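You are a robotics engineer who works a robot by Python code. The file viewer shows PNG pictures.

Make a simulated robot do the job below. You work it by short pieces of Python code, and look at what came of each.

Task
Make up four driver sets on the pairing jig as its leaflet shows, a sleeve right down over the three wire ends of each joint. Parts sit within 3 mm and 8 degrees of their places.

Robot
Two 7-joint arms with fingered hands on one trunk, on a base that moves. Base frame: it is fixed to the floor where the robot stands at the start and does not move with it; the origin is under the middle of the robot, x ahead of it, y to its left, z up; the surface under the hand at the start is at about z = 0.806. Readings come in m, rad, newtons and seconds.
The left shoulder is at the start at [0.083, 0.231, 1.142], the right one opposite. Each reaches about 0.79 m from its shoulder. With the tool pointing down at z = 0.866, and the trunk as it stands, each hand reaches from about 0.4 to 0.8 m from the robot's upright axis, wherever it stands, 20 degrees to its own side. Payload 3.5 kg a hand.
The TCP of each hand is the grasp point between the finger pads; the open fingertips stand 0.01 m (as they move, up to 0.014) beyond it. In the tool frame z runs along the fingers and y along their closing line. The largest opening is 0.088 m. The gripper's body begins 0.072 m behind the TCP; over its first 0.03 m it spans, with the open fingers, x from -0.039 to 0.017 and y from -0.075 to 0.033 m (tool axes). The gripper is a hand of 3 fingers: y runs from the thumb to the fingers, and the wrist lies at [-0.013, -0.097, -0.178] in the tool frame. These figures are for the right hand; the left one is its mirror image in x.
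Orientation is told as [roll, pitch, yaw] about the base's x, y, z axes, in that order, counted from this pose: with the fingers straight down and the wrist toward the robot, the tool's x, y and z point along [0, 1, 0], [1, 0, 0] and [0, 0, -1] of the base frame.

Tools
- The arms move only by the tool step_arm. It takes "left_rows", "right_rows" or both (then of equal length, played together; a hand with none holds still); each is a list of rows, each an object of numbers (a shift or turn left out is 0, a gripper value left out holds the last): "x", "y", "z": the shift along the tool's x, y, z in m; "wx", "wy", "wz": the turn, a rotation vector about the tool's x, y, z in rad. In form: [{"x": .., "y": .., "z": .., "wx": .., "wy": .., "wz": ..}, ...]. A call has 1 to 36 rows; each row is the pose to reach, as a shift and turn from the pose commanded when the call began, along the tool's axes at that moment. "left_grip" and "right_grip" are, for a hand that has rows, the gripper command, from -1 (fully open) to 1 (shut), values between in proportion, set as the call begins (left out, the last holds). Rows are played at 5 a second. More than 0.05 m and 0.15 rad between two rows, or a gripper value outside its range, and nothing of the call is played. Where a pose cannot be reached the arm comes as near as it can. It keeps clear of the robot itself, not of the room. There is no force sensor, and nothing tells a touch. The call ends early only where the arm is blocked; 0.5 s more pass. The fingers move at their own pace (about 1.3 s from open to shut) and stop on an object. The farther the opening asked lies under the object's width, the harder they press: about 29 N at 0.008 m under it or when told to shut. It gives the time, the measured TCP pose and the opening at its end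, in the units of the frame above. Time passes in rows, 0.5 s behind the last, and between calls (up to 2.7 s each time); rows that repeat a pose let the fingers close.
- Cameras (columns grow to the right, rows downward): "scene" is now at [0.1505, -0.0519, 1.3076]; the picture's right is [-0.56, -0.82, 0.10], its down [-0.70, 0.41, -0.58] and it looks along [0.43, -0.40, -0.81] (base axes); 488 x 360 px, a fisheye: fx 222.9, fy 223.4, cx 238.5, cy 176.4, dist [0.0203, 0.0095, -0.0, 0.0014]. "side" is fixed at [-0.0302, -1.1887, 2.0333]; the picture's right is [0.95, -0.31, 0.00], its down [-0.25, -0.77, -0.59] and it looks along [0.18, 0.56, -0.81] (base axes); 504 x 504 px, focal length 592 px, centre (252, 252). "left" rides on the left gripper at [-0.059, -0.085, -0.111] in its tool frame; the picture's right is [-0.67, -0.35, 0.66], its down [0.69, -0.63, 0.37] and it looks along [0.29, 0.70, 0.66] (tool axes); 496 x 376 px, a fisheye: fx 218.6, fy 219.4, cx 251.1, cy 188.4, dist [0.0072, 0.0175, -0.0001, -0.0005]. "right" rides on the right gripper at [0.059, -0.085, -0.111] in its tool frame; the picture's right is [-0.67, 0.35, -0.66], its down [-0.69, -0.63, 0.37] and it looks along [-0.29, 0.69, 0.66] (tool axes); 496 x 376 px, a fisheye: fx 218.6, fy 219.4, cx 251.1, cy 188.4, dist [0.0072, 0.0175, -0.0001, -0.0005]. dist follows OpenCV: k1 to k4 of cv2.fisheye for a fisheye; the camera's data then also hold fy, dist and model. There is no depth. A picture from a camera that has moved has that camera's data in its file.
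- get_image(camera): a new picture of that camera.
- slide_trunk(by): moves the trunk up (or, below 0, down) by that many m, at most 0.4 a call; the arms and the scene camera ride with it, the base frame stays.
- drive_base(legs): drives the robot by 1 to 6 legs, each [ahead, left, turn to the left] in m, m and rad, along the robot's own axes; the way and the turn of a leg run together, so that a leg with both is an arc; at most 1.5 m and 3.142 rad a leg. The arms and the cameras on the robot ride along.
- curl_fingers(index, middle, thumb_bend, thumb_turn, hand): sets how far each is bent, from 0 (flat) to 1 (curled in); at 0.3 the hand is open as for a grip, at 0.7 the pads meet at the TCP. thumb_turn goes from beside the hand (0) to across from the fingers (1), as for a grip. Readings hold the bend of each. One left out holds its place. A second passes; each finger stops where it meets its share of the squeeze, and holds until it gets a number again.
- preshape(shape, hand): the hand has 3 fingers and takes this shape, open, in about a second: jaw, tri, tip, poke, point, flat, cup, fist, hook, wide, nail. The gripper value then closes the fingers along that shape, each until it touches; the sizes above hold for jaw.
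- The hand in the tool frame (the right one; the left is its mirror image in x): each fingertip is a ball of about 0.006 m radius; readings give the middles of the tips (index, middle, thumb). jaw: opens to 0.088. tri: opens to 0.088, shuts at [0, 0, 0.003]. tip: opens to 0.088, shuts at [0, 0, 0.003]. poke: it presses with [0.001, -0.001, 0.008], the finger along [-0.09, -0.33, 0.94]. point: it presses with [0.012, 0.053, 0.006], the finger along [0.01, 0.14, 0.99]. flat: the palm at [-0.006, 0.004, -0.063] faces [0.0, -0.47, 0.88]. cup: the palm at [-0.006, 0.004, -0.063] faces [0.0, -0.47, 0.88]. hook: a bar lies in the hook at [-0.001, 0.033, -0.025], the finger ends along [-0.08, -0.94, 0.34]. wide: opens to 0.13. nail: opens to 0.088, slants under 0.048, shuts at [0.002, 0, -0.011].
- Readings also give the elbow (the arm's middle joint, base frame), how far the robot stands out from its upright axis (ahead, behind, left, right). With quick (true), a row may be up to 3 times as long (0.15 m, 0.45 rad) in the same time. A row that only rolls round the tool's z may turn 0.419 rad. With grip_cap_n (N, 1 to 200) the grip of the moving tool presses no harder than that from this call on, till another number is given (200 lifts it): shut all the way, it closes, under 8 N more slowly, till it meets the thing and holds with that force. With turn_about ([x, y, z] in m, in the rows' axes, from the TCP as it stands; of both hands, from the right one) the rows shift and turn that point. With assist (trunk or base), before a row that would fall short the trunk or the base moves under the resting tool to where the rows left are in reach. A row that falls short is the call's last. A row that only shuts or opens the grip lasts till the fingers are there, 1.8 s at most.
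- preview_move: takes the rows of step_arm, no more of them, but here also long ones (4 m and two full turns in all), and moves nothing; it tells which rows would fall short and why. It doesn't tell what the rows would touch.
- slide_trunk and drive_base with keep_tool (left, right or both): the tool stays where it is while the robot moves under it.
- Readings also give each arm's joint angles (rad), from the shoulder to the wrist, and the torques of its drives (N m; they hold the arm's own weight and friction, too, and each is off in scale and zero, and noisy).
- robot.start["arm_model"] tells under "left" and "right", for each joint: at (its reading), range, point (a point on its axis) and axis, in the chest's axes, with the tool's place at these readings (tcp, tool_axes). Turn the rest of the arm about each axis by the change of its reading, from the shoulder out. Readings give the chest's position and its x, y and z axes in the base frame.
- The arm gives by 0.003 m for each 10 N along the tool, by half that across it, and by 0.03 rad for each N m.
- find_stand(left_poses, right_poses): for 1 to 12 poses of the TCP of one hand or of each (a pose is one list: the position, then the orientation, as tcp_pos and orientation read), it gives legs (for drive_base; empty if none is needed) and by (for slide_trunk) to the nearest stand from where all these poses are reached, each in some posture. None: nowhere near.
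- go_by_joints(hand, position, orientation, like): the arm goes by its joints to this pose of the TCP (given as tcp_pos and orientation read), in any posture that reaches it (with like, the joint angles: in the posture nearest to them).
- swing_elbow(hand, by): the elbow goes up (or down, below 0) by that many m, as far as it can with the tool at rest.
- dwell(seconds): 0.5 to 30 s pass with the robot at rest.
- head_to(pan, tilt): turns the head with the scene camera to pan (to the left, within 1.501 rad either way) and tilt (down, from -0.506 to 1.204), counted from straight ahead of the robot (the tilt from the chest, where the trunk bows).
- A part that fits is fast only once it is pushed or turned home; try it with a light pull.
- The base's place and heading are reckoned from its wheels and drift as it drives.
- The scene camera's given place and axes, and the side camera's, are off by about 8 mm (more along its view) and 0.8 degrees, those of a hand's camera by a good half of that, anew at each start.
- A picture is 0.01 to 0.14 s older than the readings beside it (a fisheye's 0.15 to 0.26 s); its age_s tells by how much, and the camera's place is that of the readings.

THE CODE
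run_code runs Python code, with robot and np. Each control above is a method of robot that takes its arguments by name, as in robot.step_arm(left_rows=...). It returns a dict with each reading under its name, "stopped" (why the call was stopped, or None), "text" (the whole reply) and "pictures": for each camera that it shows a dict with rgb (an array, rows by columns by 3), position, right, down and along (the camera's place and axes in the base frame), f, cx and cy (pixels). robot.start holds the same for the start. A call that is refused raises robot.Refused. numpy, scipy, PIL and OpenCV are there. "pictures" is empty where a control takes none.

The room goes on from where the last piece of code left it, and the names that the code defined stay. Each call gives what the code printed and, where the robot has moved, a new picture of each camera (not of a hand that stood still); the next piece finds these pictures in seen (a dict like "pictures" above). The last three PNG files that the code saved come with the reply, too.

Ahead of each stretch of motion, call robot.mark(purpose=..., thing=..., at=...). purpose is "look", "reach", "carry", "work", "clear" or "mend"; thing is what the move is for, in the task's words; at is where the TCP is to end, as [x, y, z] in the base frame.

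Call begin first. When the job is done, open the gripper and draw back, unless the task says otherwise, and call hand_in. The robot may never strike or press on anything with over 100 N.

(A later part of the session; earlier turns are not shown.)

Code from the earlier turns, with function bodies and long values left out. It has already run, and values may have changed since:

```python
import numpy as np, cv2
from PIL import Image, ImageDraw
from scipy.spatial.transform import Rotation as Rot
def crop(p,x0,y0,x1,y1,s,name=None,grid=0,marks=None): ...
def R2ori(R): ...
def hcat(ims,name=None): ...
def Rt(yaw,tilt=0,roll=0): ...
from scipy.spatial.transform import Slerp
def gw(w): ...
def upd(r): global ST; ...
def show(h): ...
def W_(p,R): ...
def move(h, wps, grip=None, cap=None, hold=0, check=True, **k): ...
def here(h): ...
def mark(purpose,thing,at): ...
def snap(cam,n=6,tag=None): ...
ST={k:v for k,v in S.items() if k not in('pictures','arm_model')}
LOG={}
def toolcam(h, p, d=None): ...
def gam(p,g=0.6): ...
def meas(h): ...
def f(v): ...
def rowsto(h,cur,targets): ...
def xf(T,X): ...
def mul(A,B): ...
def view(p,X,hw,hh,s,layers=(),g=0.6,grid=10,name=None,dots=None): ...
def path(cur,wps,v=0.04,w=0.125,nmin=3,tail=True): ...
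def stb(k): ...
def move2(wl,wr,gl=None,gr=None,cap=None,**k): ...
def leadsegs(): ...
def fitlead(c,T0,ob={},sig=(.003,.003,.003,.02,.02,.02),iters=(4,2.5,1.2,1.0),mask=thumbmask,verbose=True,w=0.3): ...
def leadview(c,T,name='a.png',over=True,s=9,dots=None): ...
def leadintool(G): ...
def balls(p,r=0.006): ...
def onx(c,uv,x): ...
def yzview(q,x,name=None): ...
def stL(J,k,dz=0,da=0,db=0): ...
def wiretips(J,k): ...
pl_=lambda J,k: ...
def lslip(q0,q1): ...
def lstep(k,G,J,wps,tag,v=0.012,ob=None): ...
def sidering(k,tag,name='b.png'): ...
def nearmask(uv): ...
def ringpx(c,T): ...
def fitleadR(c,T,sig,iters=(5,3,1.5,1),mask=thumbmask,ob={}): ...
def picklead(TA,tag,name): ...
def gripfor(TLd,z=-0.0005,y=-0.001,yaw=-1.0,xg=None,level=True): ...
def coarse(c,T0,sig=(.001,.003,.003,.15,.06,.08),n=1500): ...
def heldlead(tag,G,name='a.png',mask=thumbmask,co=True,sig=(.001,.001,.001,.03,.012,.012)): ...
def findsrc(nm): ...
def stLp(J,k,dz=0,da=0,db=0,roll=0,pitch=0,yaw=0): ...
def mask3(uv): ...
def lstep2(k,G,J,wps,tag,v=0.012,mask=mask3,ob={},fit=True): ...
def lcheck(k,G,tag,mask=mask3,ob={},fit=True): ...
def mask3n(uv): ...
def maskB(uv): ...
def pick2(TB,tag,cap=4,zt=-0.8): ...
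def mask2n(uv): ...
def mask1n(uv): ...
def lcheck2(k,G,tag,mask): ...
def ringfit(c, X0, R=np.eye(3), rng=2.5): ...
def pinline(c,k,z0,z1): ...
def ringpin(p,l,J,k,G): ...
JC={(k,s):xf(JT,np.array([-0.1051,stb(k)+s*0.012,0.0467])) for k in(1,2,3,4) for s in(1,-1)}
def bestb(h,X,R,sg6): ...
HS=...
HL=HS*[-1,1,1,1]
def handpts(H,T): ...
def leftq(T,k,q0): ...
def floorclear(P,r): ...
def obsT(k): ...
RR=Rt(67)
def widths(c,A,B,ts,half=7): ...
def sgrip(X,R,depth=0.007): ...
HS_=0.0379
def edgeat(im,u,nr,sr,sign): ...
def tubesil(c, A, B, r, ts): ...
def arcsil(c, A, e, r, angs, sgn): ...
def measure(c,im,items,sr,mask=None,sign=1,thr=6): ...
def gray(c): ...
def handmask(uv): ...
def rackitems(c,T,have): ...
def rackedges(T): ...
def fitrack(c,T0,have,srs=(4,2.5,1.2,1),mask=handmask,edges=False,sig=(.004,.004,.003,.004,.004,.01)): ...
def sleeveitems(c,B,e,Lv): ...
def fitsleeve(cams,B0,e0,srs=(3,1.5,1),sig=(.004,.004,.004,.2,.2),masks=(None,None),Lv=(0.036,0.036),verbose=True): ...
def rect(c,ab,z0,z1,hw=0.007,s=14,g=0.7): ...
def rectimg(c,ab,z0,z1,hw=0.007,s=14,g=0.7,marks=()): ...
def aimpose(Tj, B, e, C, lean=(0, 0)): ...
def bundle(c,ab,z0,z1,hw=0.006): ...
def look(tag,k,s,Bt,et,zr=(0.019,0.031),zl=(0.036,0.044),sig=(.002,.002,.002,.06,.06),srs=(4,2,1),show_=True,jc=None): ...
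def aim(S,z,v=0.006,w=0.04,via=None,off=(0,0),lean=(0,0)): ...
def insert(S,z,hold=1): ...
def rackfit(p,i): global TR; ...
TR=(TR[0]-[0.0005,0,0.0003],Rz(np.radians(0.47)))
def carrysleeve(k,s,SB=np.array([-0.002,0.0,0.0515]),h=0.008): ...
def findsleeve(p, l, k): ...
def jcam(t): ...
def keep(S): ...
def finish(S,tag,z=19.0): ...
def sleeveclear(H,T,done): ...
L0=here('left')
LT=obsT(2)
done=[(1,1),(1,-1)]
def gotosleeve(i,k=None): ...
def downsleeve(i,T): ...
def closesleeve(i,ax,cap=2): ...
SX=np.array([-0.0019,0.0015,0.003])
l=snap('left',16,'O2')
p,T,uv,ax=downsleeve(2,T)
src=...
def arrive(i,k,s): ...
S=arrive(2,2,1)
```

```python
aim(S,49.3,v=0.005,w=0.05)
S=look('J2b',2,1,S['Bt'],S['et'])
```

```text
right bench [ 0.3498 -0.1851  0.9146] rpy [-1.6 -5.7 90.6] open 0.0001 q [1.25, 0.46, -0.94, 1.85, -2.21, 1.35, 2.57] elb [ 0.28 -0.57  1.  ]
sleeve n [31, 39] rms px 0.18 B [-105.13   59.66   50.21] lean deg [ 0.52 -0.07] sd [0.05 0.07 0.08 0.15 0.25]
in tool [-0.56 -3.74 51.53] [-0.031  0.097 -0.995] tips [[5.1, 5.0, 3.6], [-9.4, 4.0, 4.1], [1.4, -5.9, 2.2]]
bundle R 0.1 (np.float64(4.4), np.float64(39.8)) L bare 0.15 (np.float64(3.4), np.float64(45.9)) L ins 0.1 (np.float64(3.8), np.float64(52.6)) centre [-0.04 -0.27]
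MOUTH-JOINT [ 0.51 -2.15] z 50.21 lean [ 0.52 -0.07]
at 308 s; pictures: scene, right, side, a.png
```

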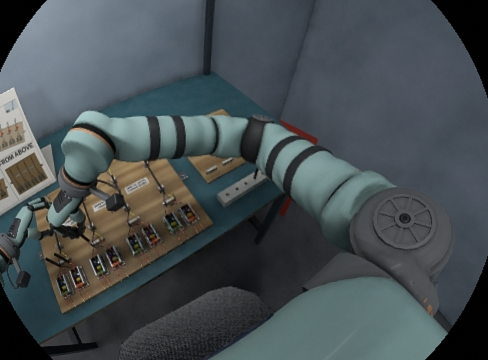

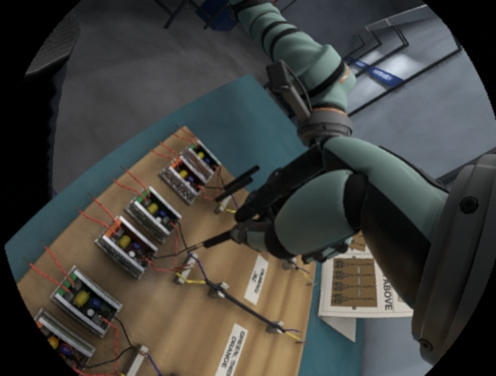

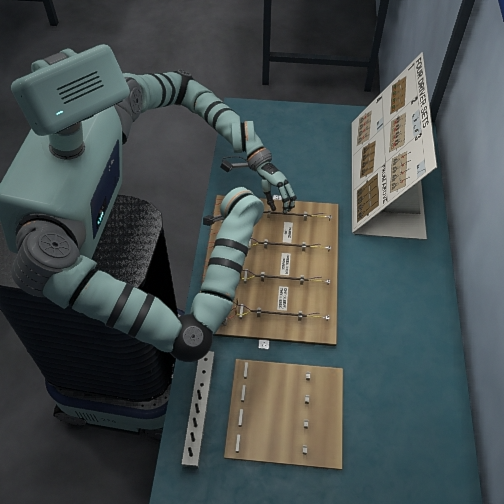

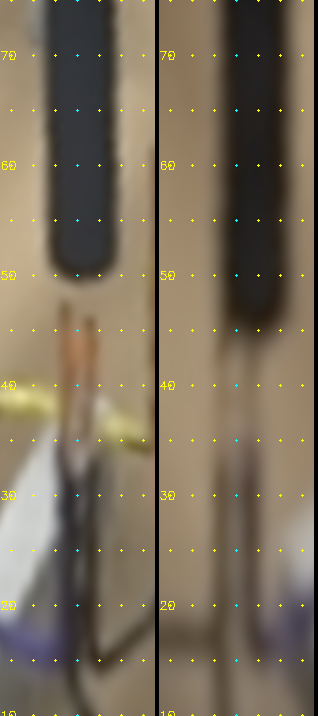

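```python
aim(S,48.2,v=0.002,lean=keep(S),off=(0.1,-0.7))
S=look('J2c',2,1,S['Bt'],S['et'],srs=(2,1))
```

```text
right bench [ 0.3484 -0.185   0.9136] rpy [-1.5 -5.8 90.5] open 0.0001 q [1.25, 0.46, -0.94, 1.85, -2.21, 1.35, 2.57] elb [ 0.28 -0.57  1.  ]
sleeve n [30, 39] rms px 0.15 B [-105.69   60.37   49.27] lean deg [0.52 0.19] sd [0.05 0.07 0.08 0.14 0.24]
in tool [-0.57 -3.77 51.31] [-0.031  0.103 -0.994] tips [[5.1, 5.0, 3.6], [-9.4, 4.0, 4.1], [1.4, -5.9, 2.2]]
bundle R 0.08 (np.float64(4.35), np.float64(40.7)) L bare 0.15 (np.float64(3.4), np.float64(42.9)) L ins 0.1 (np.float64(3.8), np.float64(53.3)) centre [-0.06 -0.24]
MOUTH-JOINT [-0.03 -1.47] z 49.27 lean [0.52 0.19]
at 308 s; pictures: scene, side, a.png
```

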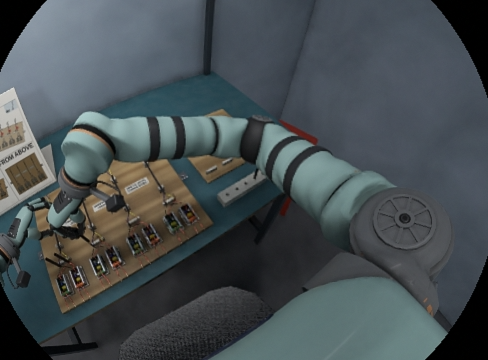

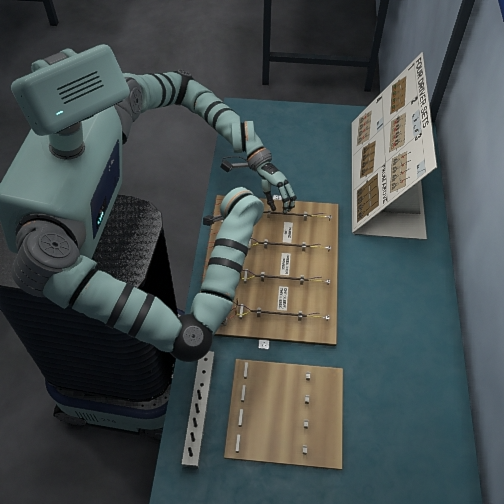

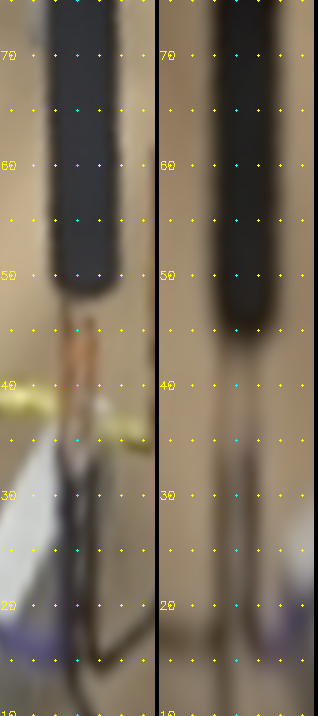

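```python
aim(S,48.2,v=0.002,lean=keep(S))
S=look('J2c2',2,1,S['Bt'],S['et'],srs=(2,1))
```

```text
right bench [ 0.3495 -0.1834  0.9132] rpy [-1.5 -5.8 90.6] open 0.0001 q [1.25, 0.45, -0.94, 1.84, -2.22, 1.35, 2.57] elb [ 0.28 -0.57  1.  ]
sleeve n [31, 39] rms px 0.16 B [-105.32   62.05   47.58] lean deg [0.43 0.2 ] sd [0.05 0.07 0.08 0.15 0.25]
in tool [-0.6  -3.75 51.46] [-0.03   0.103 -0.994] tips [[5.1, 5.0, 3.6], [-9.4, 4.0, 4.1], [1.4, -5.9, 2.2]]
bundle R 0.05 (np.float64(4.3), np.float64(39.6)) L bare 0.2 (np.float64(3.4), np.float64(42.4)) L ins 0.07 (np.float64(3.85), np.float64(51.1)) centre [-0.1  -0.26]
MOUTH-JOINT [0.38 0.24] z 47.58 lean [0.43 0.2 ]
at 309 s; pictures: scene, side, a.png
```

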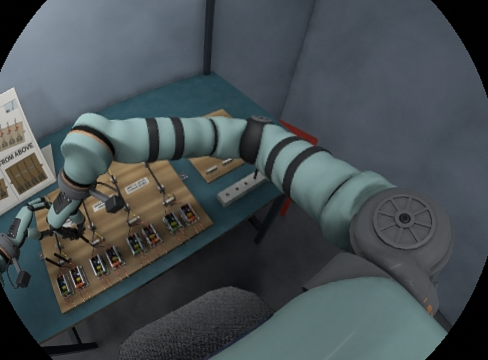

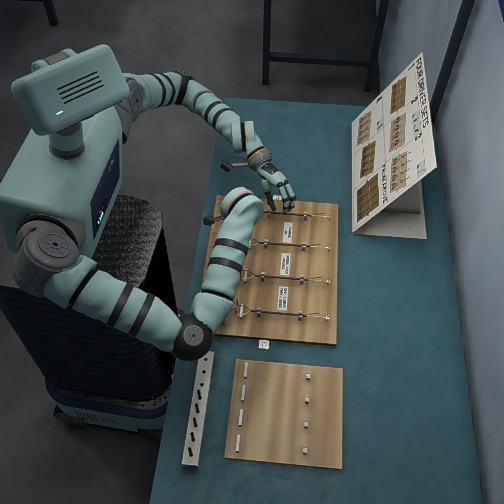

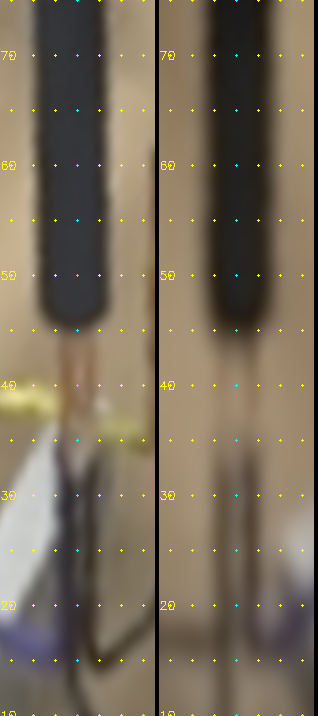

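```python
src='''
def insert(S,z,hold=1,level=False):
    ln=(0,0) if level else keep(S)
    P=lambda zz:W_(*mul(S['J'],aimpose(S['Tj'],S['B'],S['e'],np.r_[S['C'],zz*1e-3],ln)))
    z0=S['B'][2]*1e3; zs=[z0-0.2]*hold+[z0-0.8]; st_=1.5
    while zs[-1]-st_>z+0.5: zs.append(zs[-1]-st_); st_=min(st_+1,4)
    zs+=[z+0.3,z]
    r=upd(robot.step_arm(right_rows=rowsto('right',meas('right'),[P(zz) for zz in zs]))); show('right')
def enter(S,i):
    mark('work','sleeve',mul(S['J'],aimpose(S['Tj'],S['B'],S['e'],np.r_[S['C'],0.019]))[0]); insert(S,41.3)
    S2=look('J%dd'%i,S['k'],S['s'],S['Bt'],S['et'],srs=(2,1),zl=(0.0335,0.038),jc=S['C']); print('slip in hand',((S2['Bt']-S['Bt'])*1e3).round(2)); return S2
'''
open('lib21.py','a').write(src); exec(src)
S=enter(S,2)
```

```text
right bench [ 0.348  -0.1834  0.9054] rpy [-1.6 -5.8 90.7] open 0.0001 q [1.23, 0.45, -0.95, 1.84, -2.22, 1.34, 2.56] elb [ 0.28 -0.57  1.  ]
sleeve n [30, 38] rms px 0.13 B [-105.03   62.35   42.11] lean deg [0.51 0.59] sd [0.05 0.07 0.08 0.14 0.23]
in tool [-0.64 -3.74 51.33] [-0.032  0.109 -0.994] tips [[5.1, 5.0, 3.6], [-9.4, 4.0, 4.1], [1.4, -5.9, 2.2]]
bundle R 0.05 (np.float64(4.3), np.float64(40.8)) L bare -0.15 (np.float64(3.2), np.float64(41.6)) L ins 0.07 (np.float64(3.85), np.float64(51.9)) centre [0.12 0.1 ]
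MOUTH-JOINT [0.68 0.54] z 42.11 lean [0.51 0.59]
slip in hand [-0.04  0.01 -0.13]
at 311 s; pictures: scene, right, side, a.png
```

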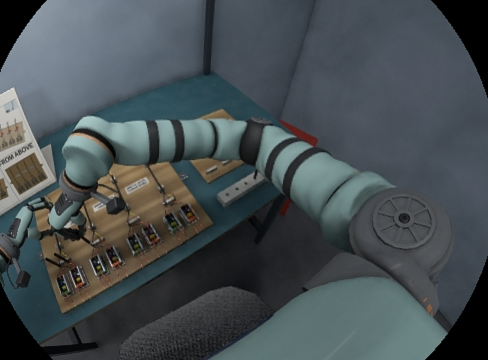

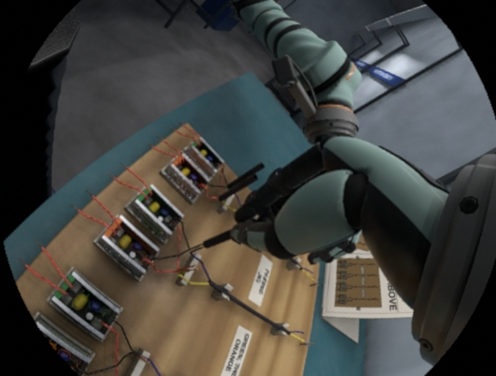

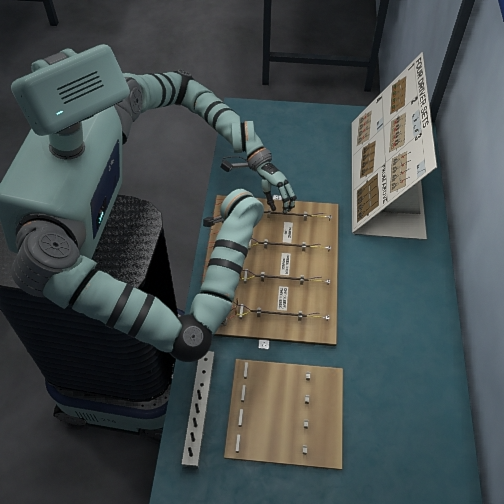

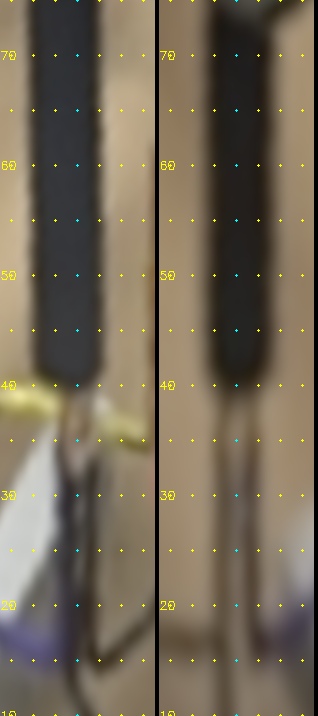

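```python
finish(S,'J2',18.5)
```

```text
right bench [ 0.3478 -0.1839  0.8806] rpy [-1.5 -5.7 90.7] open 0.0001 q [1.19, 0.44, -0.97, 1.83, -2.24, 1.3, 2.55] elb [ 0.27 -0.57  0.99]
sleeve n [30, 35] rms px 0.20 B [-106.81   62.11   18.8 ] lean deg [0.49 0.86] sd [0.06 0.09 0.18 0.16 0.29]
in tool [-0.62 -3.98 51.93] [-0.032  0.114 -0.993] tips [[5.1, 5.0, 3.6], [-9.4, 4.0, 4.1], [1.4, -5.9, 2.2]]
bundle R -1.08 (np.float64(4.55), np.float64(19.9)) L bare -1.95 (np.float64(2.3), np.float64(11.0)) L ins -1.8 (np.float64(2.3), np.float64(14.7)) centre [0.74 3.13]
MOUTH-JOINT [-1.11  0.29] z 18.80 lean [0.49 0.86]
right bench [ 0.3478 -0.1839  0.8809] rpy [-1.6 -5.7 90.7] open 0.0139 q [1.19, 0.44, -0.97, 1.83, -2.24, 1.3, 2.55] elb [ 0.27 -0.57  0.99]
[[0.0052, 0.0127, 0.0032], [-0.0089, 0.0139, 0.003], [-0.0004, -0.013, 0.0018]]
at 315 s; pictures: scene, right, side, a.png
```

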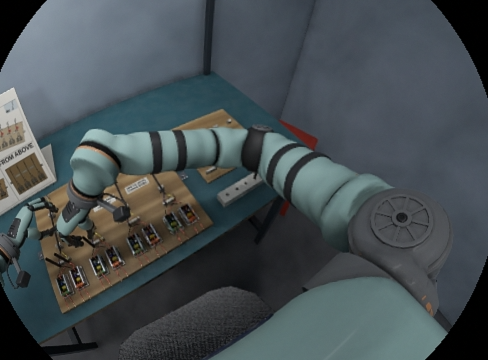

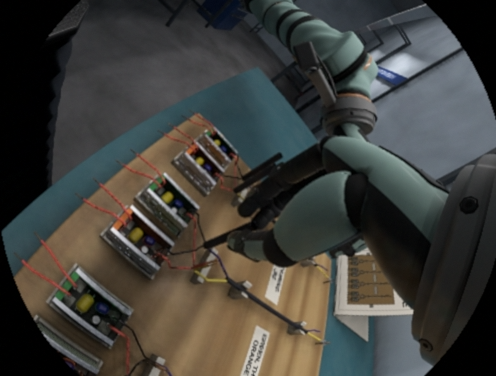

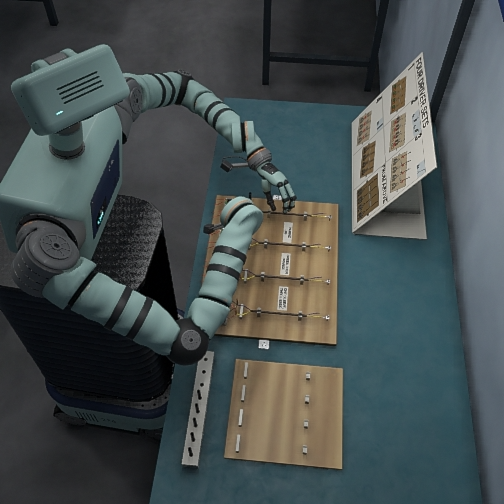

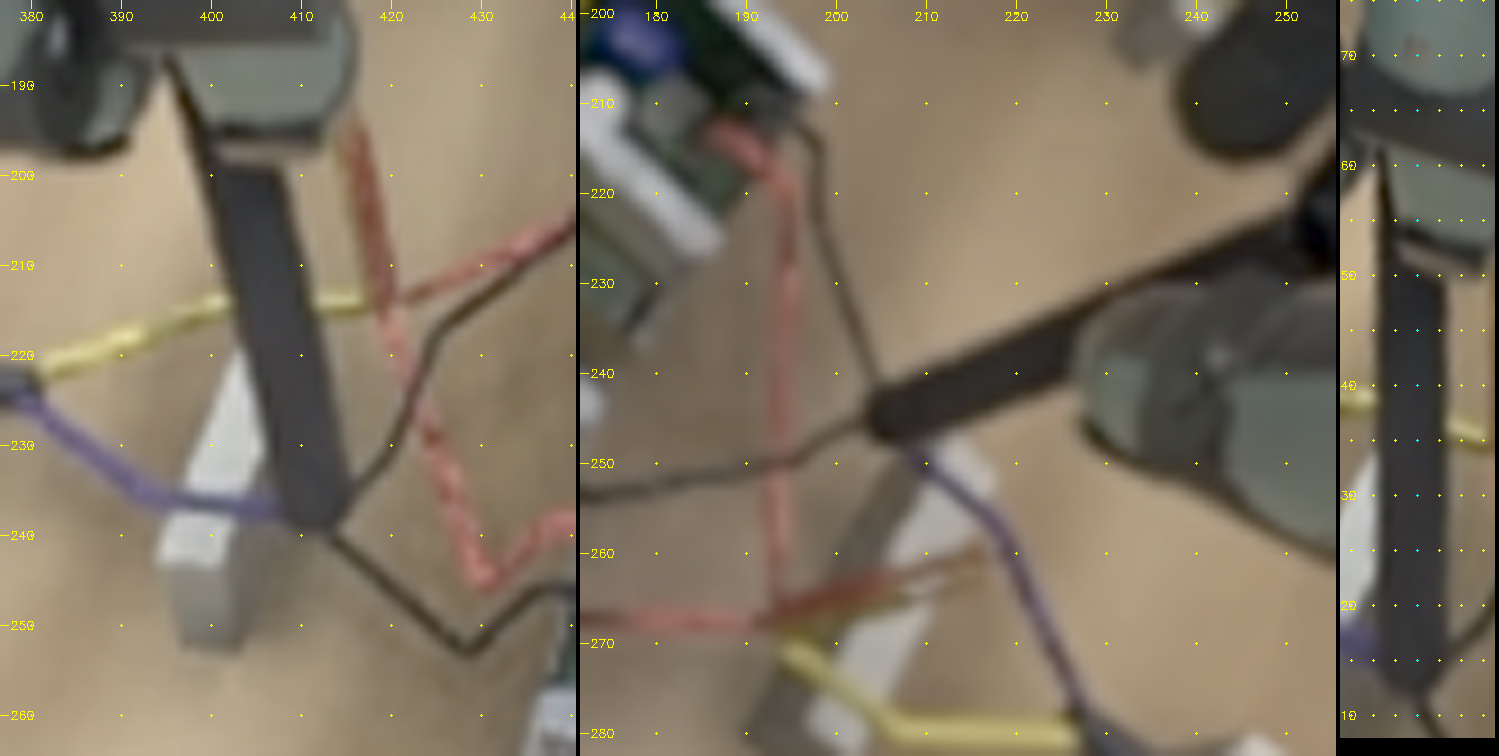

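```python
src='''
def jointfrom(tagsR,tagsL,k,s):
    ab=np.array([-0.1056,stb(k)+s*0.012]); ims=[]; A=[]; b=[]
    for t in tagsR+tagsL:
        c_=jcam(t); ims.append(rectimg(c_,ab,0.012,0.05,s=11)); m=[bundle(c_,ab,0.036,0.044),bundle(c_,ab,0.022,0.031)]
        print(t,[np.round(np.r_[x[0]*1e3,x[1],x[2]],2).tolist() for x in m],m[0][3].round(3))
        for x in m:
            if 2.6<x[1]<4.5 and x[2]>18 and abs(x[0])<0.0012: A.append(x[3]); b.append(x[0])
    d=np.linalg.lstsq(np.array(A),np.array(b),rcond=None)[0]; print('centre',(d*1e3).round(2)); Image.fromarray(hcat(ims)).save('b.png'); return ab+d
def fetch(i,k=None):
    p,T,uv,ax=gotosleeve(i,k); assert np.abs(ax[1][:2]-SX[:2]).max()<0.005
    p,T,uv,ax=downsleeve(i,T); return closesleeve(i,ax)
'''
open('lib21.py','a').write(src); exec(src)
p=fetch(3)
snap('left',16,'V3l')
CJ=jointfrom(['J2d','J2e','J2f'],['O2','V3l'],2,-1)
```

```text
right bench [ 0.2972 -0.6145  0.8764] rpy [ 0.1 -0.3 66.8] open 0.0166 q [0.04, 1.58, -0.08, 2.07, -1.44, 1.08, 1.92] elb [ 0.   -0.81  1.11]
rack n 89 rms px 0.16 d [-1.43 -0.58 -0.33  0.1  -0.37 -0.03] sd [0.1  0.04 0.14]
sleeve in tool: foot [-1.92  1.14 52.65] top [-1.68  1.17 14.75]
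right bench [ 0.2983 -0.6142  0.8561] rpy [ 0.2  0.2 66.8] open 0.0166 q [0.09, 1.55, -0.16, 2.06, -1.49, 1.07, 1.93] elb [ 0.01 -0.81  1.1 ]
rack n 79 rms px 0.18 d [ 0.08 -1.18 -0.89 -0.03 -0.55 -0.13] sd [0.1  0.04 0.14]
sleeve in tool: foot [-2.72  0.81 32.96] top [-2.24  0.56 -4.94]
off [-0.44 -0.89 -0.  ] top z -4.9
right bench [ 0.2978 -0.615   0.8569] rpy [ 0.2  0.1 66.8] open 0.0007 q [0.08, 1.55, -0.16, 2.06, -1.49, 1.07, 1.93] elb [ 0.01 -0.81  1.1 ]
[[5.1, 4.1, 2.7], [-9.2, 5.4, 4.2], [0.0, -8.1, 1.6]]
J2d [[0.25, 4.1, 31.6], [0.62, 4.55, 17.9]] [ 0.767 -0.642]
J2e [[-0.05, 3.5, 31.4], [0.27, 3.25, 17.1]] [ 0.758 -0.652]
J2f [[0.03, 3.45, 29.2], [-0.1, 4.0, 19.2]] [ 0.761 -0.649]
O2 [[-0.02, 3.25, 47.5], [-0.1, 3.7, 64.4]] [-0.937 -0.35 ]
V3l [[-0.1, 2.8, 49.0], [-0.15, 3.3, 68.8]] [-0.937 -0.348]
centre [0.08 0.05]
at 321 s; pictures: scene, right, side, a.png, b.png
```

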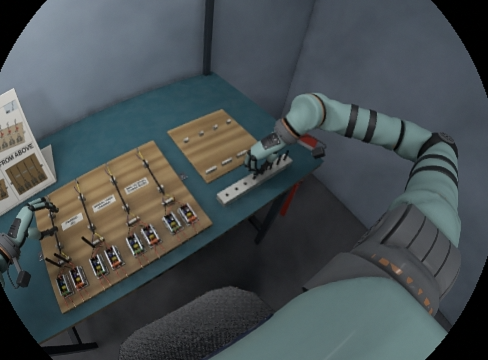

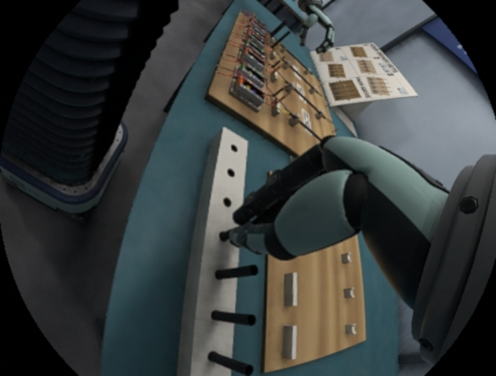

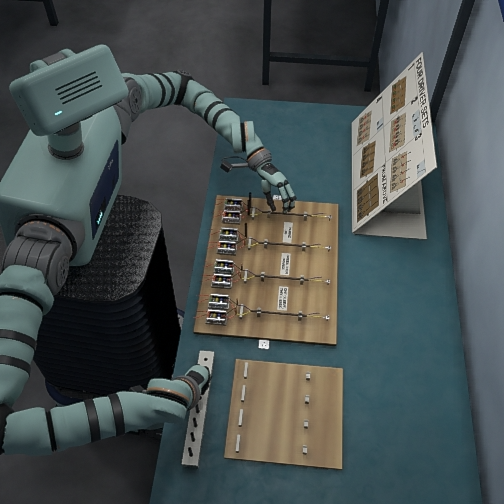

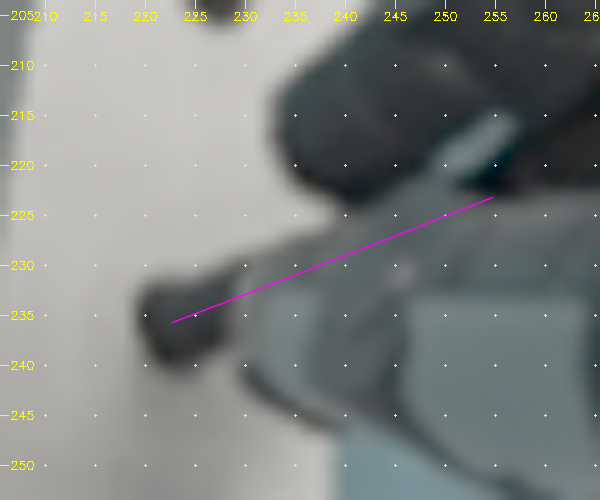

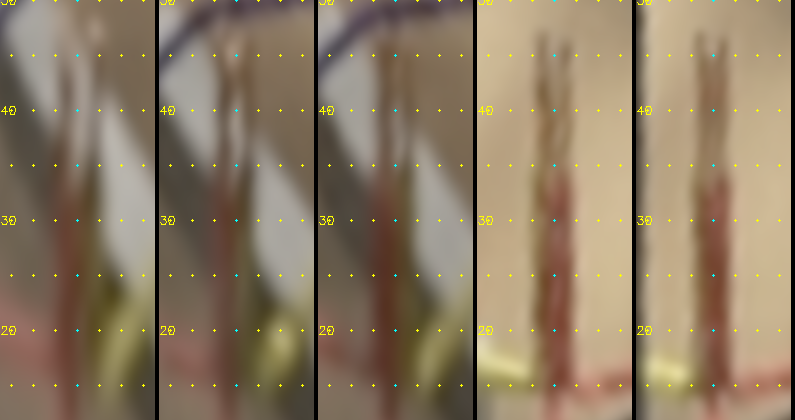

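```python
ET=np.array([-0.028,0.105,-0.994]); ET/=np.linalg.norm(ET); SB0=np.array([-0.0008,-0.0033,0.0515])
RJ=aimpose((np.zeros(3),Rt(90.5)),np.zeros(3),Rt(90.5)@ET,np.zeros(3))[1]; print(np.degrees(R2ori(RJ)))
src='''
def arrive(i,k,s,jc=None,h=0.009):
    carrysleeve(k,s,SB=SB0,h=h)
    Bt,et=findsleeve(snap('right',4),snap('left',4),k)
    S=look('J%da'%i,k,s,Bt,et,show_=False,jc=jc); X=np.r_[S['C'],0.05]; ab=np.array([-0.1056,stb(k)+s*0.012])
    Image.fromarray(hcat([view(S['cl'],X,36,64,5,g=0.6),rectimg(S['cl'],ab,0.008,0.07,s=10),rectimg(S['cr'],ab,0.008,0.07,s=10)])).save('a.png'); return S
def centre(S,i,tol=0.6,n=3,jc=None):
    for it in range(n):
        off=np.linalg.norm(S['B'][:2]-S['C'])*1e3; ln=np.array(keep(S)); z=S['B'][2]*1e3
        if off<tol and z<49.3 and np.abs(ln).max()<1.3: return S
        big_=np.abs(ln).max()>1.0
        aim(S,49.2 if (big_ or z>52) else 48.2,v=0.004 if z>52 else 0.002,w=0.05,lean=(0,0) if big_ else keep(S))
        S=look('J%db%d'%(i,it),S['k'],S['s'],S['Bt'],S['et'],srs=(3,1.5,1),jc=jc)
    return S
'''
open('lib21.py','a').write(src); exec(src)
S=arrive(3,2,-1,CJ)
```

```text
[-1.61353893 -6.02763545 90.58495779]
right bench [ 0.3464 -0.209   0.9171] rpy [-1.9 -5.9 90.9] open 0.0009 q [1.23, 0.54, -0.93, 1.91, -2.16, 1.33, 2.56] elb [ 0.28 -0.59  1.01]
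sleeve n [27, 39] rms px 0.14 B [-107.23   39.47   54.59] lean deg [-1.24 -1.52] sd [0.05 0.09 0.08 0.14 0.33]
in tool [-1.57 -2.66 50.08] [-0.007  0.074 -0.997] tips [[5.1, 4.1, 2.7], [-10.0, 5.0, 2.4], [1.1, -6.7, 2.2]]
bundle R -0.2 (np.float64(3.4), np.float64(13.8)) L bare -0.05 (np.float64(2.9), np.float64(30.4)) L ins -0.1 (np.float64(3.3), np.float64(45.5)) centre [-0.05  0.29]
MOUTH-JOINT [-1.72  1.35] z 54.59 lean [-1.24 -1.52]
at 325 s; pictures: scene, right, side, a.png
```

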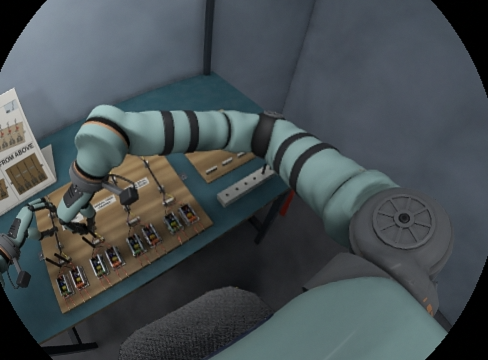

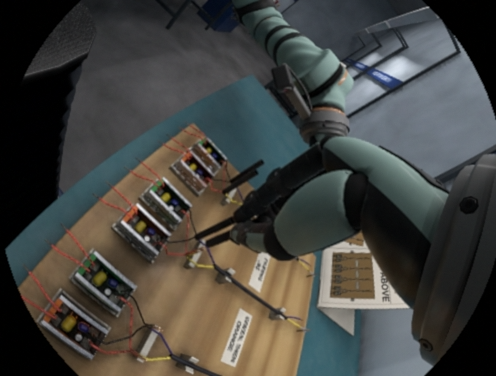

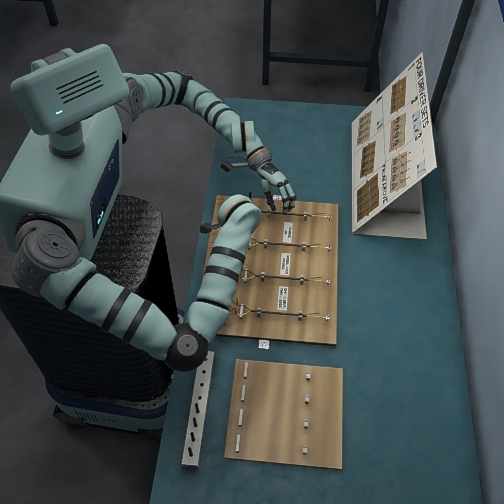

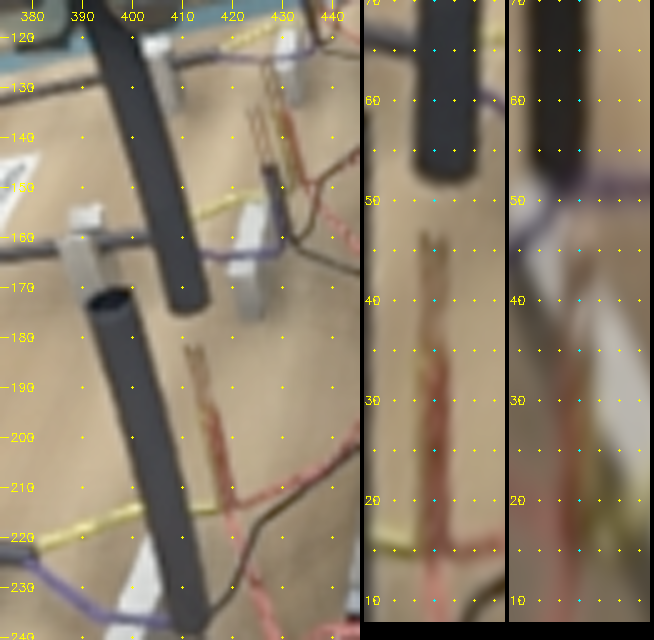

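```python
CJ=CJ+[0,0.0001]; S['C']=CJ
S=centre(S,3,tol=0.75,jc=CJ)
```

```text
right bench [ 0.3492 -0.2087  0.913 ] rpy [-0.6 -4.5 90.7] open 0.0009 q [1.25, 0.53, -0.95, 1.87, -2.15, 1.35, 2.54] elb [ 0.28 -0.59  1.01]
sleeve n [28, 39] rms px 0.13 B [-104.8    37.59   50.  ] lean deg [ 0.21 -0.27] sd [0.05 0.08 0.08 0.16 0.29]
in tool [-1.53 -2.7  49.98] [-0.009  0.072 -0.997] tips [[5.1, 4.1, 2.7], [-10.0, 5.0, 2.4], [1.1, -6.7, 2.2]]
bundle R 0.58 (np.float64(4.55), np.float64(16.6)) L bare -0.03 (np.float64(2.85), np.float64(28.0)) L ins -0.05 (np.float64(3.3), np.float64(42.4)) centre [ 0.27 -0.66]
MOUTH-JOINT [ 0.72 -0.63] z 50.00 lean [ 0.21 -0.27]
right bench [ 0.3508 -0.2083  0.9107] rpy [-0.5 -4.5 90.7] open 0.0009 q [1.25, 0.52, -0.95, 1.87, -2.15, 1.35, 2.54] elb [ 0.28 -0.59  1.01]
sleeve n [28, 38] rms px 0.13 B [-104.85   37.52   47.69] lean deg [ 0.41 -0.3 ] sd [0.05 0.08 0.08 0.16 0.29]
in tool [-1.43 -2.75 50.01] [-0.012  0.072 -0.997] tips [[5.1, 4.1, 2.7], [-10.0, 5.0, 2.4], [1.1, -6.7, 2.2]]
bundle R 0.47 (np.float64(4.55), np.float64(19.2)) L bare -0.07 (np.float64(2.85), np.float64(28.9)) L ins -0.1 (np.float64(3.3), np.float64(43.9)) centre [ 0.26 -0.49]
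MOUTH-JOINT [ 0.67 -0.7 ] z 47.69 lean [ 0.41 -0.3 ]
right bench [ 0.3505 -0.2062  0.9107] rpy [-0.4 -4.5 90.7] open 0.0009 q [1.25, 0.52, -0.95, 1.87, -2.15, 1.35, 2.54] elb [ 0.28 -0.59  1.01]
sleeve n [28, 38] rms px 0.13 B [-105.06   38.24   48.22] lean deg [0.23 0.01] sd [0.05 0.08 0.08 0.15 0.29]
in tool [-1.48 -2.83 49.93] [-0.009  0.077 -0.997] tips [[5.1, 4.1, 2.7], [-10.0, 5.0, 2.4], [1.1, -6.7, 2.2]]
bundle R 0.0 (np.float64(4.0), np.float64(16.6)) L bare -0.05 (np.float64(2.9), np.float64(30.6)) L ins -0.07 (np.float64(3.25), np.float64(43.1)) centre [0.03 0.05]
MOUTH-JOINT [0.45 0.02] z 48.22 lean [0.23 0.01]
at 328 s; pictures: scene, right, side, a.png
```

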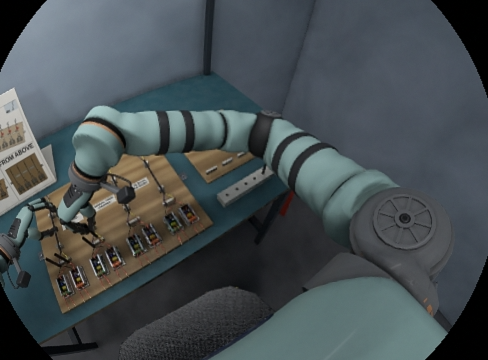

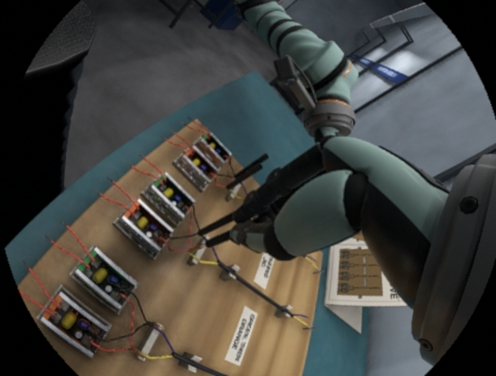

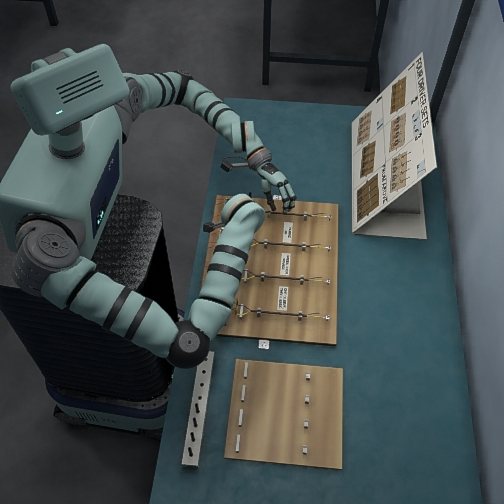

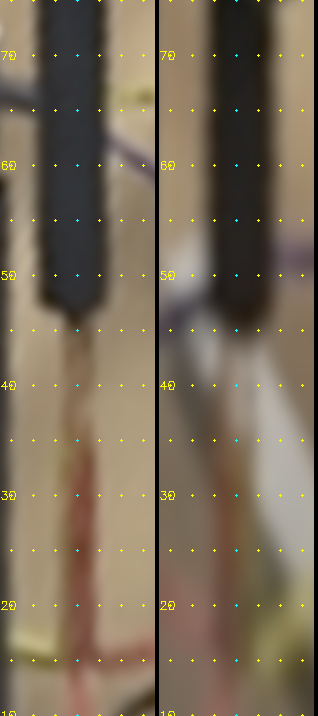

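```python
S=enter(S,3)
```

```text
right bench [ 0.3483 -0.2068  0.9045] rpy [-0.5 -4.5 90.7] open 0.0009 q [1.23, 0.52, -0.96, 1.87, -2.16, 1.34, 2.54] elb [ 0.28 -0.58  1.  ]
sleeve n [28, 39] rms px 0.13 B [-106.71   38.9    40.83] lean deg [-0.04  0.3 ] sd [0.05 0.07 0.08 0.16 0.28]
in tool [-1.66 -2.78 49.81] [-0.005  0.081 -0.997] tips [[5.1, 4.1, 2.7], [-10.0, 5.0, 2.4], [1.1, -6.7, 2.2]]
bundle R 0.1 (np.float64(4.0), np.float64(14.0)) L bare -0.12 (np.float64(3.05), np.float64(39.6)) L ins -0.12 (np.float64(3.35), np.float64(42.7)) centre [0.13 0.01]
MOUTH-JOINT [-1.19  0.68] z 40.83 lean [-0.04  0.3 ]
slip in hand [-0.18  0.06 -0.12]
at 329 s; pictures: scene, right, side, a.png
```

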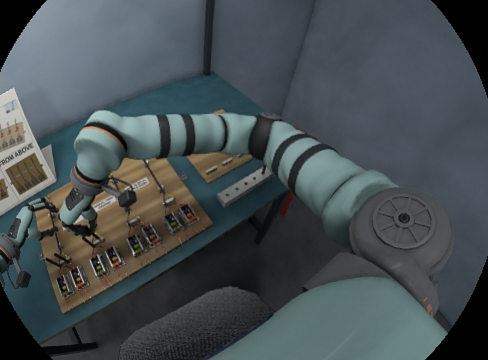

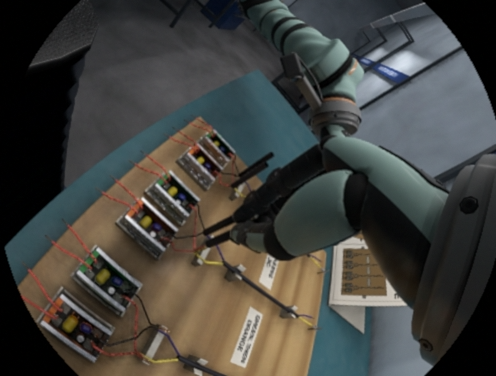

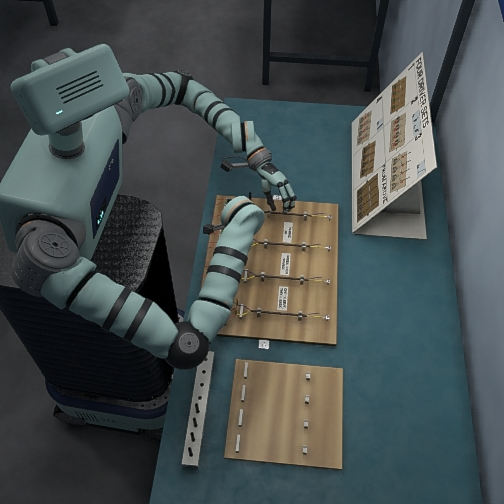

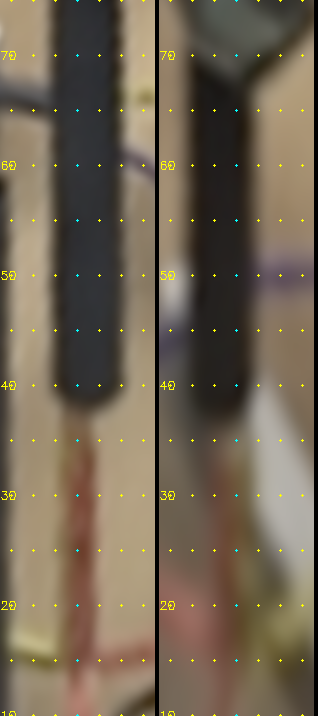

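```python
for n in ['enter','finish','centre','arrive','fetch','look','aim','insert','jointfrom','obsT','sleeveclear']:
    try:
        s=findsrc(n)
        if s: print(s)
    except Exception as e: print(n,e)
```

```text
42,9,g=0.6),view(cr,X,42,42,9,g=0.6),rectimg(cl,S['C'],0.008,0.075,s=11)])).save('a.png')

lib21.py def centre(S,i,tol=0.6,n=3,jc=None):
    for it in range(n):
        off=np.linalg.norm(S['B'][:2]-S['C'])*1e3; ln=np.array(keep(S)); z=S['B'][2]*1e3
        if off<tol and z<49.3 and np.abs(ln).max()<1.3: return S
        big_=np.abs(ln).max()>1.0
        aim(S,49.2 if (big_ or z>52) else 48.2,v=0.004 if z>52 else 0.002,w=0.05,lean=(0,0) if big_ else keep(S))
        S=look('J%db%d'%(i,it),S['k'],S['s'],S['Bt'],S['et'],srs=(3,1.5,1),jc=jc)
    return S

code267 def centre(S,i,tol=0.6,n=3,jc=None):
    for it in range(n):
        off=np.linalg.norm(S['B'][:2]-S['C'])*1e3; ln=np.array(keep(S)); z=S['B'][2]*1e3
        if off<tol and z<49.3 and np.abs(ln).max()<1.3: return S
        big_=np.abs(ln).max()>1.0
        aim(S,49.2 if (big_ or z>52) else 48.2,v=0.004 if z>52 else 0.002,w=0.05,lean=(0,0) if big_ else keep(S))
        S=look('J%db%d'%(i,it),S['k'],S['s'],S['Bt'],S['et'],srs=(3,1.5,1),jc=jc)
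    return S

lib21.py def arrive(i,k,s):
    carrysleeve(k,s,h=0.0105)
    Bt,et=findsleeve(snap('right',4),snap('left',4),k)
    S=look('J%da'%i,k,s,Bt,et,show_=False); X=np.r_[S['C'],0.05]; ab=np.array([-0.1056,stb(k)+s*0.012])
    Image.fromarray(hcat([view(S['cl'],X,36,64,6,g=0.6),view(S['cr'],X,45,42,9,g=0.6),rectimg(S['cl'],ab,0.008,0.075,s=11),rectimg(S['cr'],ab,0.008,0.075,s=11)])).save('a.png'); return S


lib21.py def arrive(i,k,s,jc=None,h=0.009):
    carrysleeve(k,s,SB=SB0,h=h)
    Bt,et=findsleeve(snap('right',4),snap('left',4),k)
    S=look('J%da'%i,k,s,Bt,et,show_=False,jc=jc); X=np.r_[S['C'],0.05]; ab=np.array([-0.1056,stb(k)+s*0.012])
    Image.fromarray(hcat([view(S['cl'],X,36,64,5,g=0.6),rectimg(S['cl'],ab,0.008,0.07,s=10),rectimg(S['cr'],ab,0.008,0.07,s=10)])).save('a.png'); return S

code267 def arrive(i,k,s,jc=None,h=0.009):
    carrysleeve(k,s,SB=SB0,h=h)
    Bt,et=findsleeve(snap('right',4),snap('left',4),k)
    S=look('J%da'%i,k,s,Bt,et,show_=False,jc=jc); X=np.r_[S['C'],0.05]; ab=np.array([-0.1056,stb(k)+s*0.012])
    Image.fromarray(hcat([view(S['cl'],X,36,64,5,g=0.6),rectimg(S['cl'],ab,0.008,0.07,s=10),rectimg(S['cr'],ab,0.008,0.07,s=10)])).save('a.png'); return S

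lib21.py def fetch(i,k=None):
    p,T,uv,ax=gotosleeve(i,k); assert np.abs(ax[1][:2]-SX[:2]).max()<0.005
    p,T,uv,ax=downsleeve(i,T); return closesleeve(i,ax)


code266 def fetch(i,k=None):
    p,T,uv,ax=gotosleeve(i,k); assert np.abs(ax[1][:2]-SX[:2]).max()<0.005
    p,T,uv,ax=downsleeve(i,T); return closesleeve(i,ax)

lib21.py def look(tag,k,s,Bt,et,zr=(0.019,0.031),zl=(0.036,0.044),sig=(.002,.002,.002,.06,.06),srs=(4,2,1),show_=True,jc=None):
    p=snap('right',16,tag); l=snap('left',16,tag+'l')
    with contextlib.redirect_stdout(io.StringIO()): J,_=fitjig(p,hide=hidelist()); Jl_,_=fitjig(l,hide=hidelist())
    cr=incam(fix(p),J); cl=incam(fix(l),Jl_); Tj=mul(inv(J),toolB(p)); ab=np.array([-0.1056,stb(k)+s*0.012])
    B,e,uvs=fitsleeve([cr,cl],xf(Tj,Bt),Tj[1]@et,srs=srs,sig=sig,masks=(handmask,None))
    Bt=xf(inv(Tj),B); et=Tj[1].T@e; print('in tool',(Bt*1e3).round(2),et.round(3),'tips',(np.array(p['st']['right_fingertips'])*1e3).round(1).tolist())
    m1=bundle(cr,ab,*zr); m2=bundle(cl,ab,*zl); m3=bundle(cl,ab,*zr); C=ab+np.linalg.solve(np.array([m1[3],m2[3]]),[m1[0],m2[0]])
    print('bundle R',round(m1[0]*1e3,2),m1[1:3],'L bare',round(m2[0]*1e3,2),m2[1:3],'L ins',round(m3[0]*1e3,2),m3[1:3],'centre',((C-ab)*1e3).round(2))
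    if jc is not None: C=jc
    print('MOUTH-JOINT',((B[:2]-C)*1e3).round(2),'z %.2f'%(B[2]*1e3),'lean',np.degrees(e[:2]/e[2]).round(2))
    if show_: Image.fromarray(hcat([rectimg(cl,C,0.010,0.075,s=11),rectimg(cr,C,0.010,0.075,s=11)])).save('a.png')
    return dict(p=p,l=l,J=J,Jl=Jl_,cr=cr,cl=cl,Tj=Tj,B=B,e=e,Bt=Bt,et=et,C=C,k=k,s=s)


code244 def look(tag,k,s,Bt,et,zr=(0.019,0.031),zl=(0.036,0.044),sig=(.002,.002,.002,.06,.06),srs=(4,2,1),show_=True,jc=None):
    p=snap('right',16,tag); l=snap('left',16,tag+'l')
    with contextlib.redirect_stdout(io.StringIO()): J,_=fitjig(p,hide=hidelist()); Jl_,_=fitjig(l,hide=hidelist())
    cr=incam(fix(p),J); cl=incam(fix(l),Jl_); Tj=mul(inv(J),toolB(p)); ab=np.array([-0.1056,stb(k)+s*0.012])
    B,e,uvs=fitsleeve([cr,cl],xf(Tj,Bt),Tj[1]@et,srs=srs,sig=sig,masks=(handmask,None))
    Bt=xf(inv(Tj),B); et=Tj[1].T@e; print('in tool',(Bt*1e3).round(2),et.round(3),'tips',(np.array(p['st']['right_fingertips'])*1e3).round(1).tolist())
    m1=bundle(cr,ab,*zr); m2=bundle(cl,ab,*zl); m3=bundle(cl,ab,*zr); C=ab+np.linalg.solve(np.array([m1[3],m2[3]]),[m1[0],m2[0]])
    print('bundle R',round(m1[0]*1e3,2),m1[1:3],'L bare',round(m2[0]*1e3,2),m2[1:3],'L ins',round(m3[0]*1e3,2),m3[1:3],'centre',((C-ab)*1e3).round(2))
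    if jc is not None: C=jc
    print('MOUTH-JOINT',((B[:2]-C)*1e3).round(2),'z %.2f'%(B[2]*1e3),'lean',np.degrees(e[:2]/e[2]).round(2))
    if show_: Image.fromarray(hcat([rectimg(cl,C,0.010,0.075,s=11),rectimg(cr,C,0.010,0.075,s=11)])).save('a.png')
    return dict(p=p,l=l,J=J,Jl=Jl_,cr=cr,cl=cl,Tj=Tj,B=B,e=e,Bt=Bt,et=et,C=C,k=k,s=s)

code245 def aim(S,z,v=0.006,w=0.04,via=None,off=(0,0),lean=(0,0)):
    tg=mul(S['J'],aimpose(S['Tj'],S['B'],S['e'],np.r_[S['C']+np.array(off)*1e-3,z*1e-3],lean)); wps=[tg]
    if via is not None: wps=[mul(S['J'],aimpose(S['Tj'],S['B'],S['e'],np.r_[S['C']+np.array(off)*1e-3,zz*1e-3],lean)) for zz in via]+wps
    move('right',wps,v=v,w=w)

lib21.py def insert(S,z,hold=1,level=False):
    ln=(0,0) if level else keep(S)
    P=lambda zz:W_(*mul(S['J'],aimpose(S['Tj'],S['B'],S['e'],np.r_[S['C'],zz*1e-3],ln)))
    z0=S['B'][2]*1e3; zs=[z0-0.2]*hold+[z0-0.8]; st_=1.5
    while zs[-1]-st_>z+0.5: zs.append(zs[-1]-st_); st_=min(st_+1,4)
    zs+=[z+0.3,z]
    r=upd(robot.step_arm(right_rows=rowsto('right',meas('right'),[P(zz) for zz in zs]))); show('right')

code264 def insert(S,z,hold=1,level=False):
    ln=(0,0) if level else keep(S)
    P=lambda zz:W_(*mul(S['J'],aimpose(S['Tj'],S['B'],S['e'],np.r_[S['C'],zz*1e-3],ln)))
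    z0=S['B'][2]*1e3; zs=[z0-0.2]*hold+[z0-0.8]; st_=1.5
    while zs[-1]-st_>z+0.5: zs.append(zs[-1]-st_); st_=min(st_+1,4)
    zs+=[z+0.3,z]
    r=upd(robot.step_arm(right_rows=rowsto('right',meas('right'),[P(zz) for zz in zs]))); show('right')

lib21.py def jointfrom(tagsR,tagsL,k,s):
    ab=np.array([-0.1056,stb(k)+s*0.012]); ims=[]; A=[]; b=[]
    for t in tagsR+tagsL:
        c_=jcam(t); ims.append(rectimg(c_,ab,0.012,0.05,s=11)); m=[bundle(c_,ab,0.036,0.044),bundle(c_,ab,0.022,0.031)]
        print(t,[np.round(np.r_[x[0]*1e3,x[1],x[2]],2).tolist() for x in m],m[0][3].round(3))
        for x in m:
            if 2.6<x[1]<4.5 and x[2]>18 and abs(x[0])<0.0012: A.append(x[3]); b.append(x[0])
    d=np.linalg.lstsq(np.array(A),np.array(b),rcond=None)[0]; print('centre',(d*1e3).round(2)); Image.fromarray(hcat(ims)).save('b.png'); return ab+d

code266 def jointfrom(tagsR,tagsL,k,s):
    ab=np.array([-0.1056,stb(k)+s*0.012]); ims=[]; A=[]; b=[]
    for t in tagsR+tagsL:
        c_=jcam(t); ims.append(rectimg(c_,ab,0.012,0.05,s=11)); m=[bundle(c_,ab,0.036,0.044),bundle(c_,ab,0.022,0.031)]
        print(t,[np.round(np.r_[x[0]*1e3,x[1],x[2]],2).tolist() for x in m],m[0][3].round(3))
        for x in m:
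            if 2.6<x[1]<4.5 and x[2]>18 and abs(x[0])<0.0012: A.append(x[3]); b.append(x[0])
    d=np.linalg.lstsq(np.array(A),np.array(b),rcond=None)[0]; print('centre',(d*1e3).round(2)); Image.fromarray(hcat(ims)).save('b.png'); return ab+d

code234 def obsT(k): return (OBS[0]+np.r_[(JC[(k,1)]+JC[(k,-1)])[:2]/2,0],OBS[1])

lib21.py def sleeveclear(H,T,done):
    P,r=handpts(H,T); best=9
    for ks in done:
        X=JC[ks]; d=np.hypot(np.hypot(P[:,0]-X[0],P[:,1]-X[1]),np.maximum(P[:,2]-0.884,0))-r-0.004; best=min(best,d.min())
    return best


code258 def sleeveclear(H,T,done):
    P,r=handpts(H,T); best=9
    for ks in done:
        X=JC[ks]; d=np.hypot(np.hypot(P[:,0]-X[0],P[:,1]-X[1]),np.maximum(P[:,2]-0.884,0))-r-0.004; best=min(best,d.min())
    return best
at 329 s; pictures: none, as the robot has not moved
```

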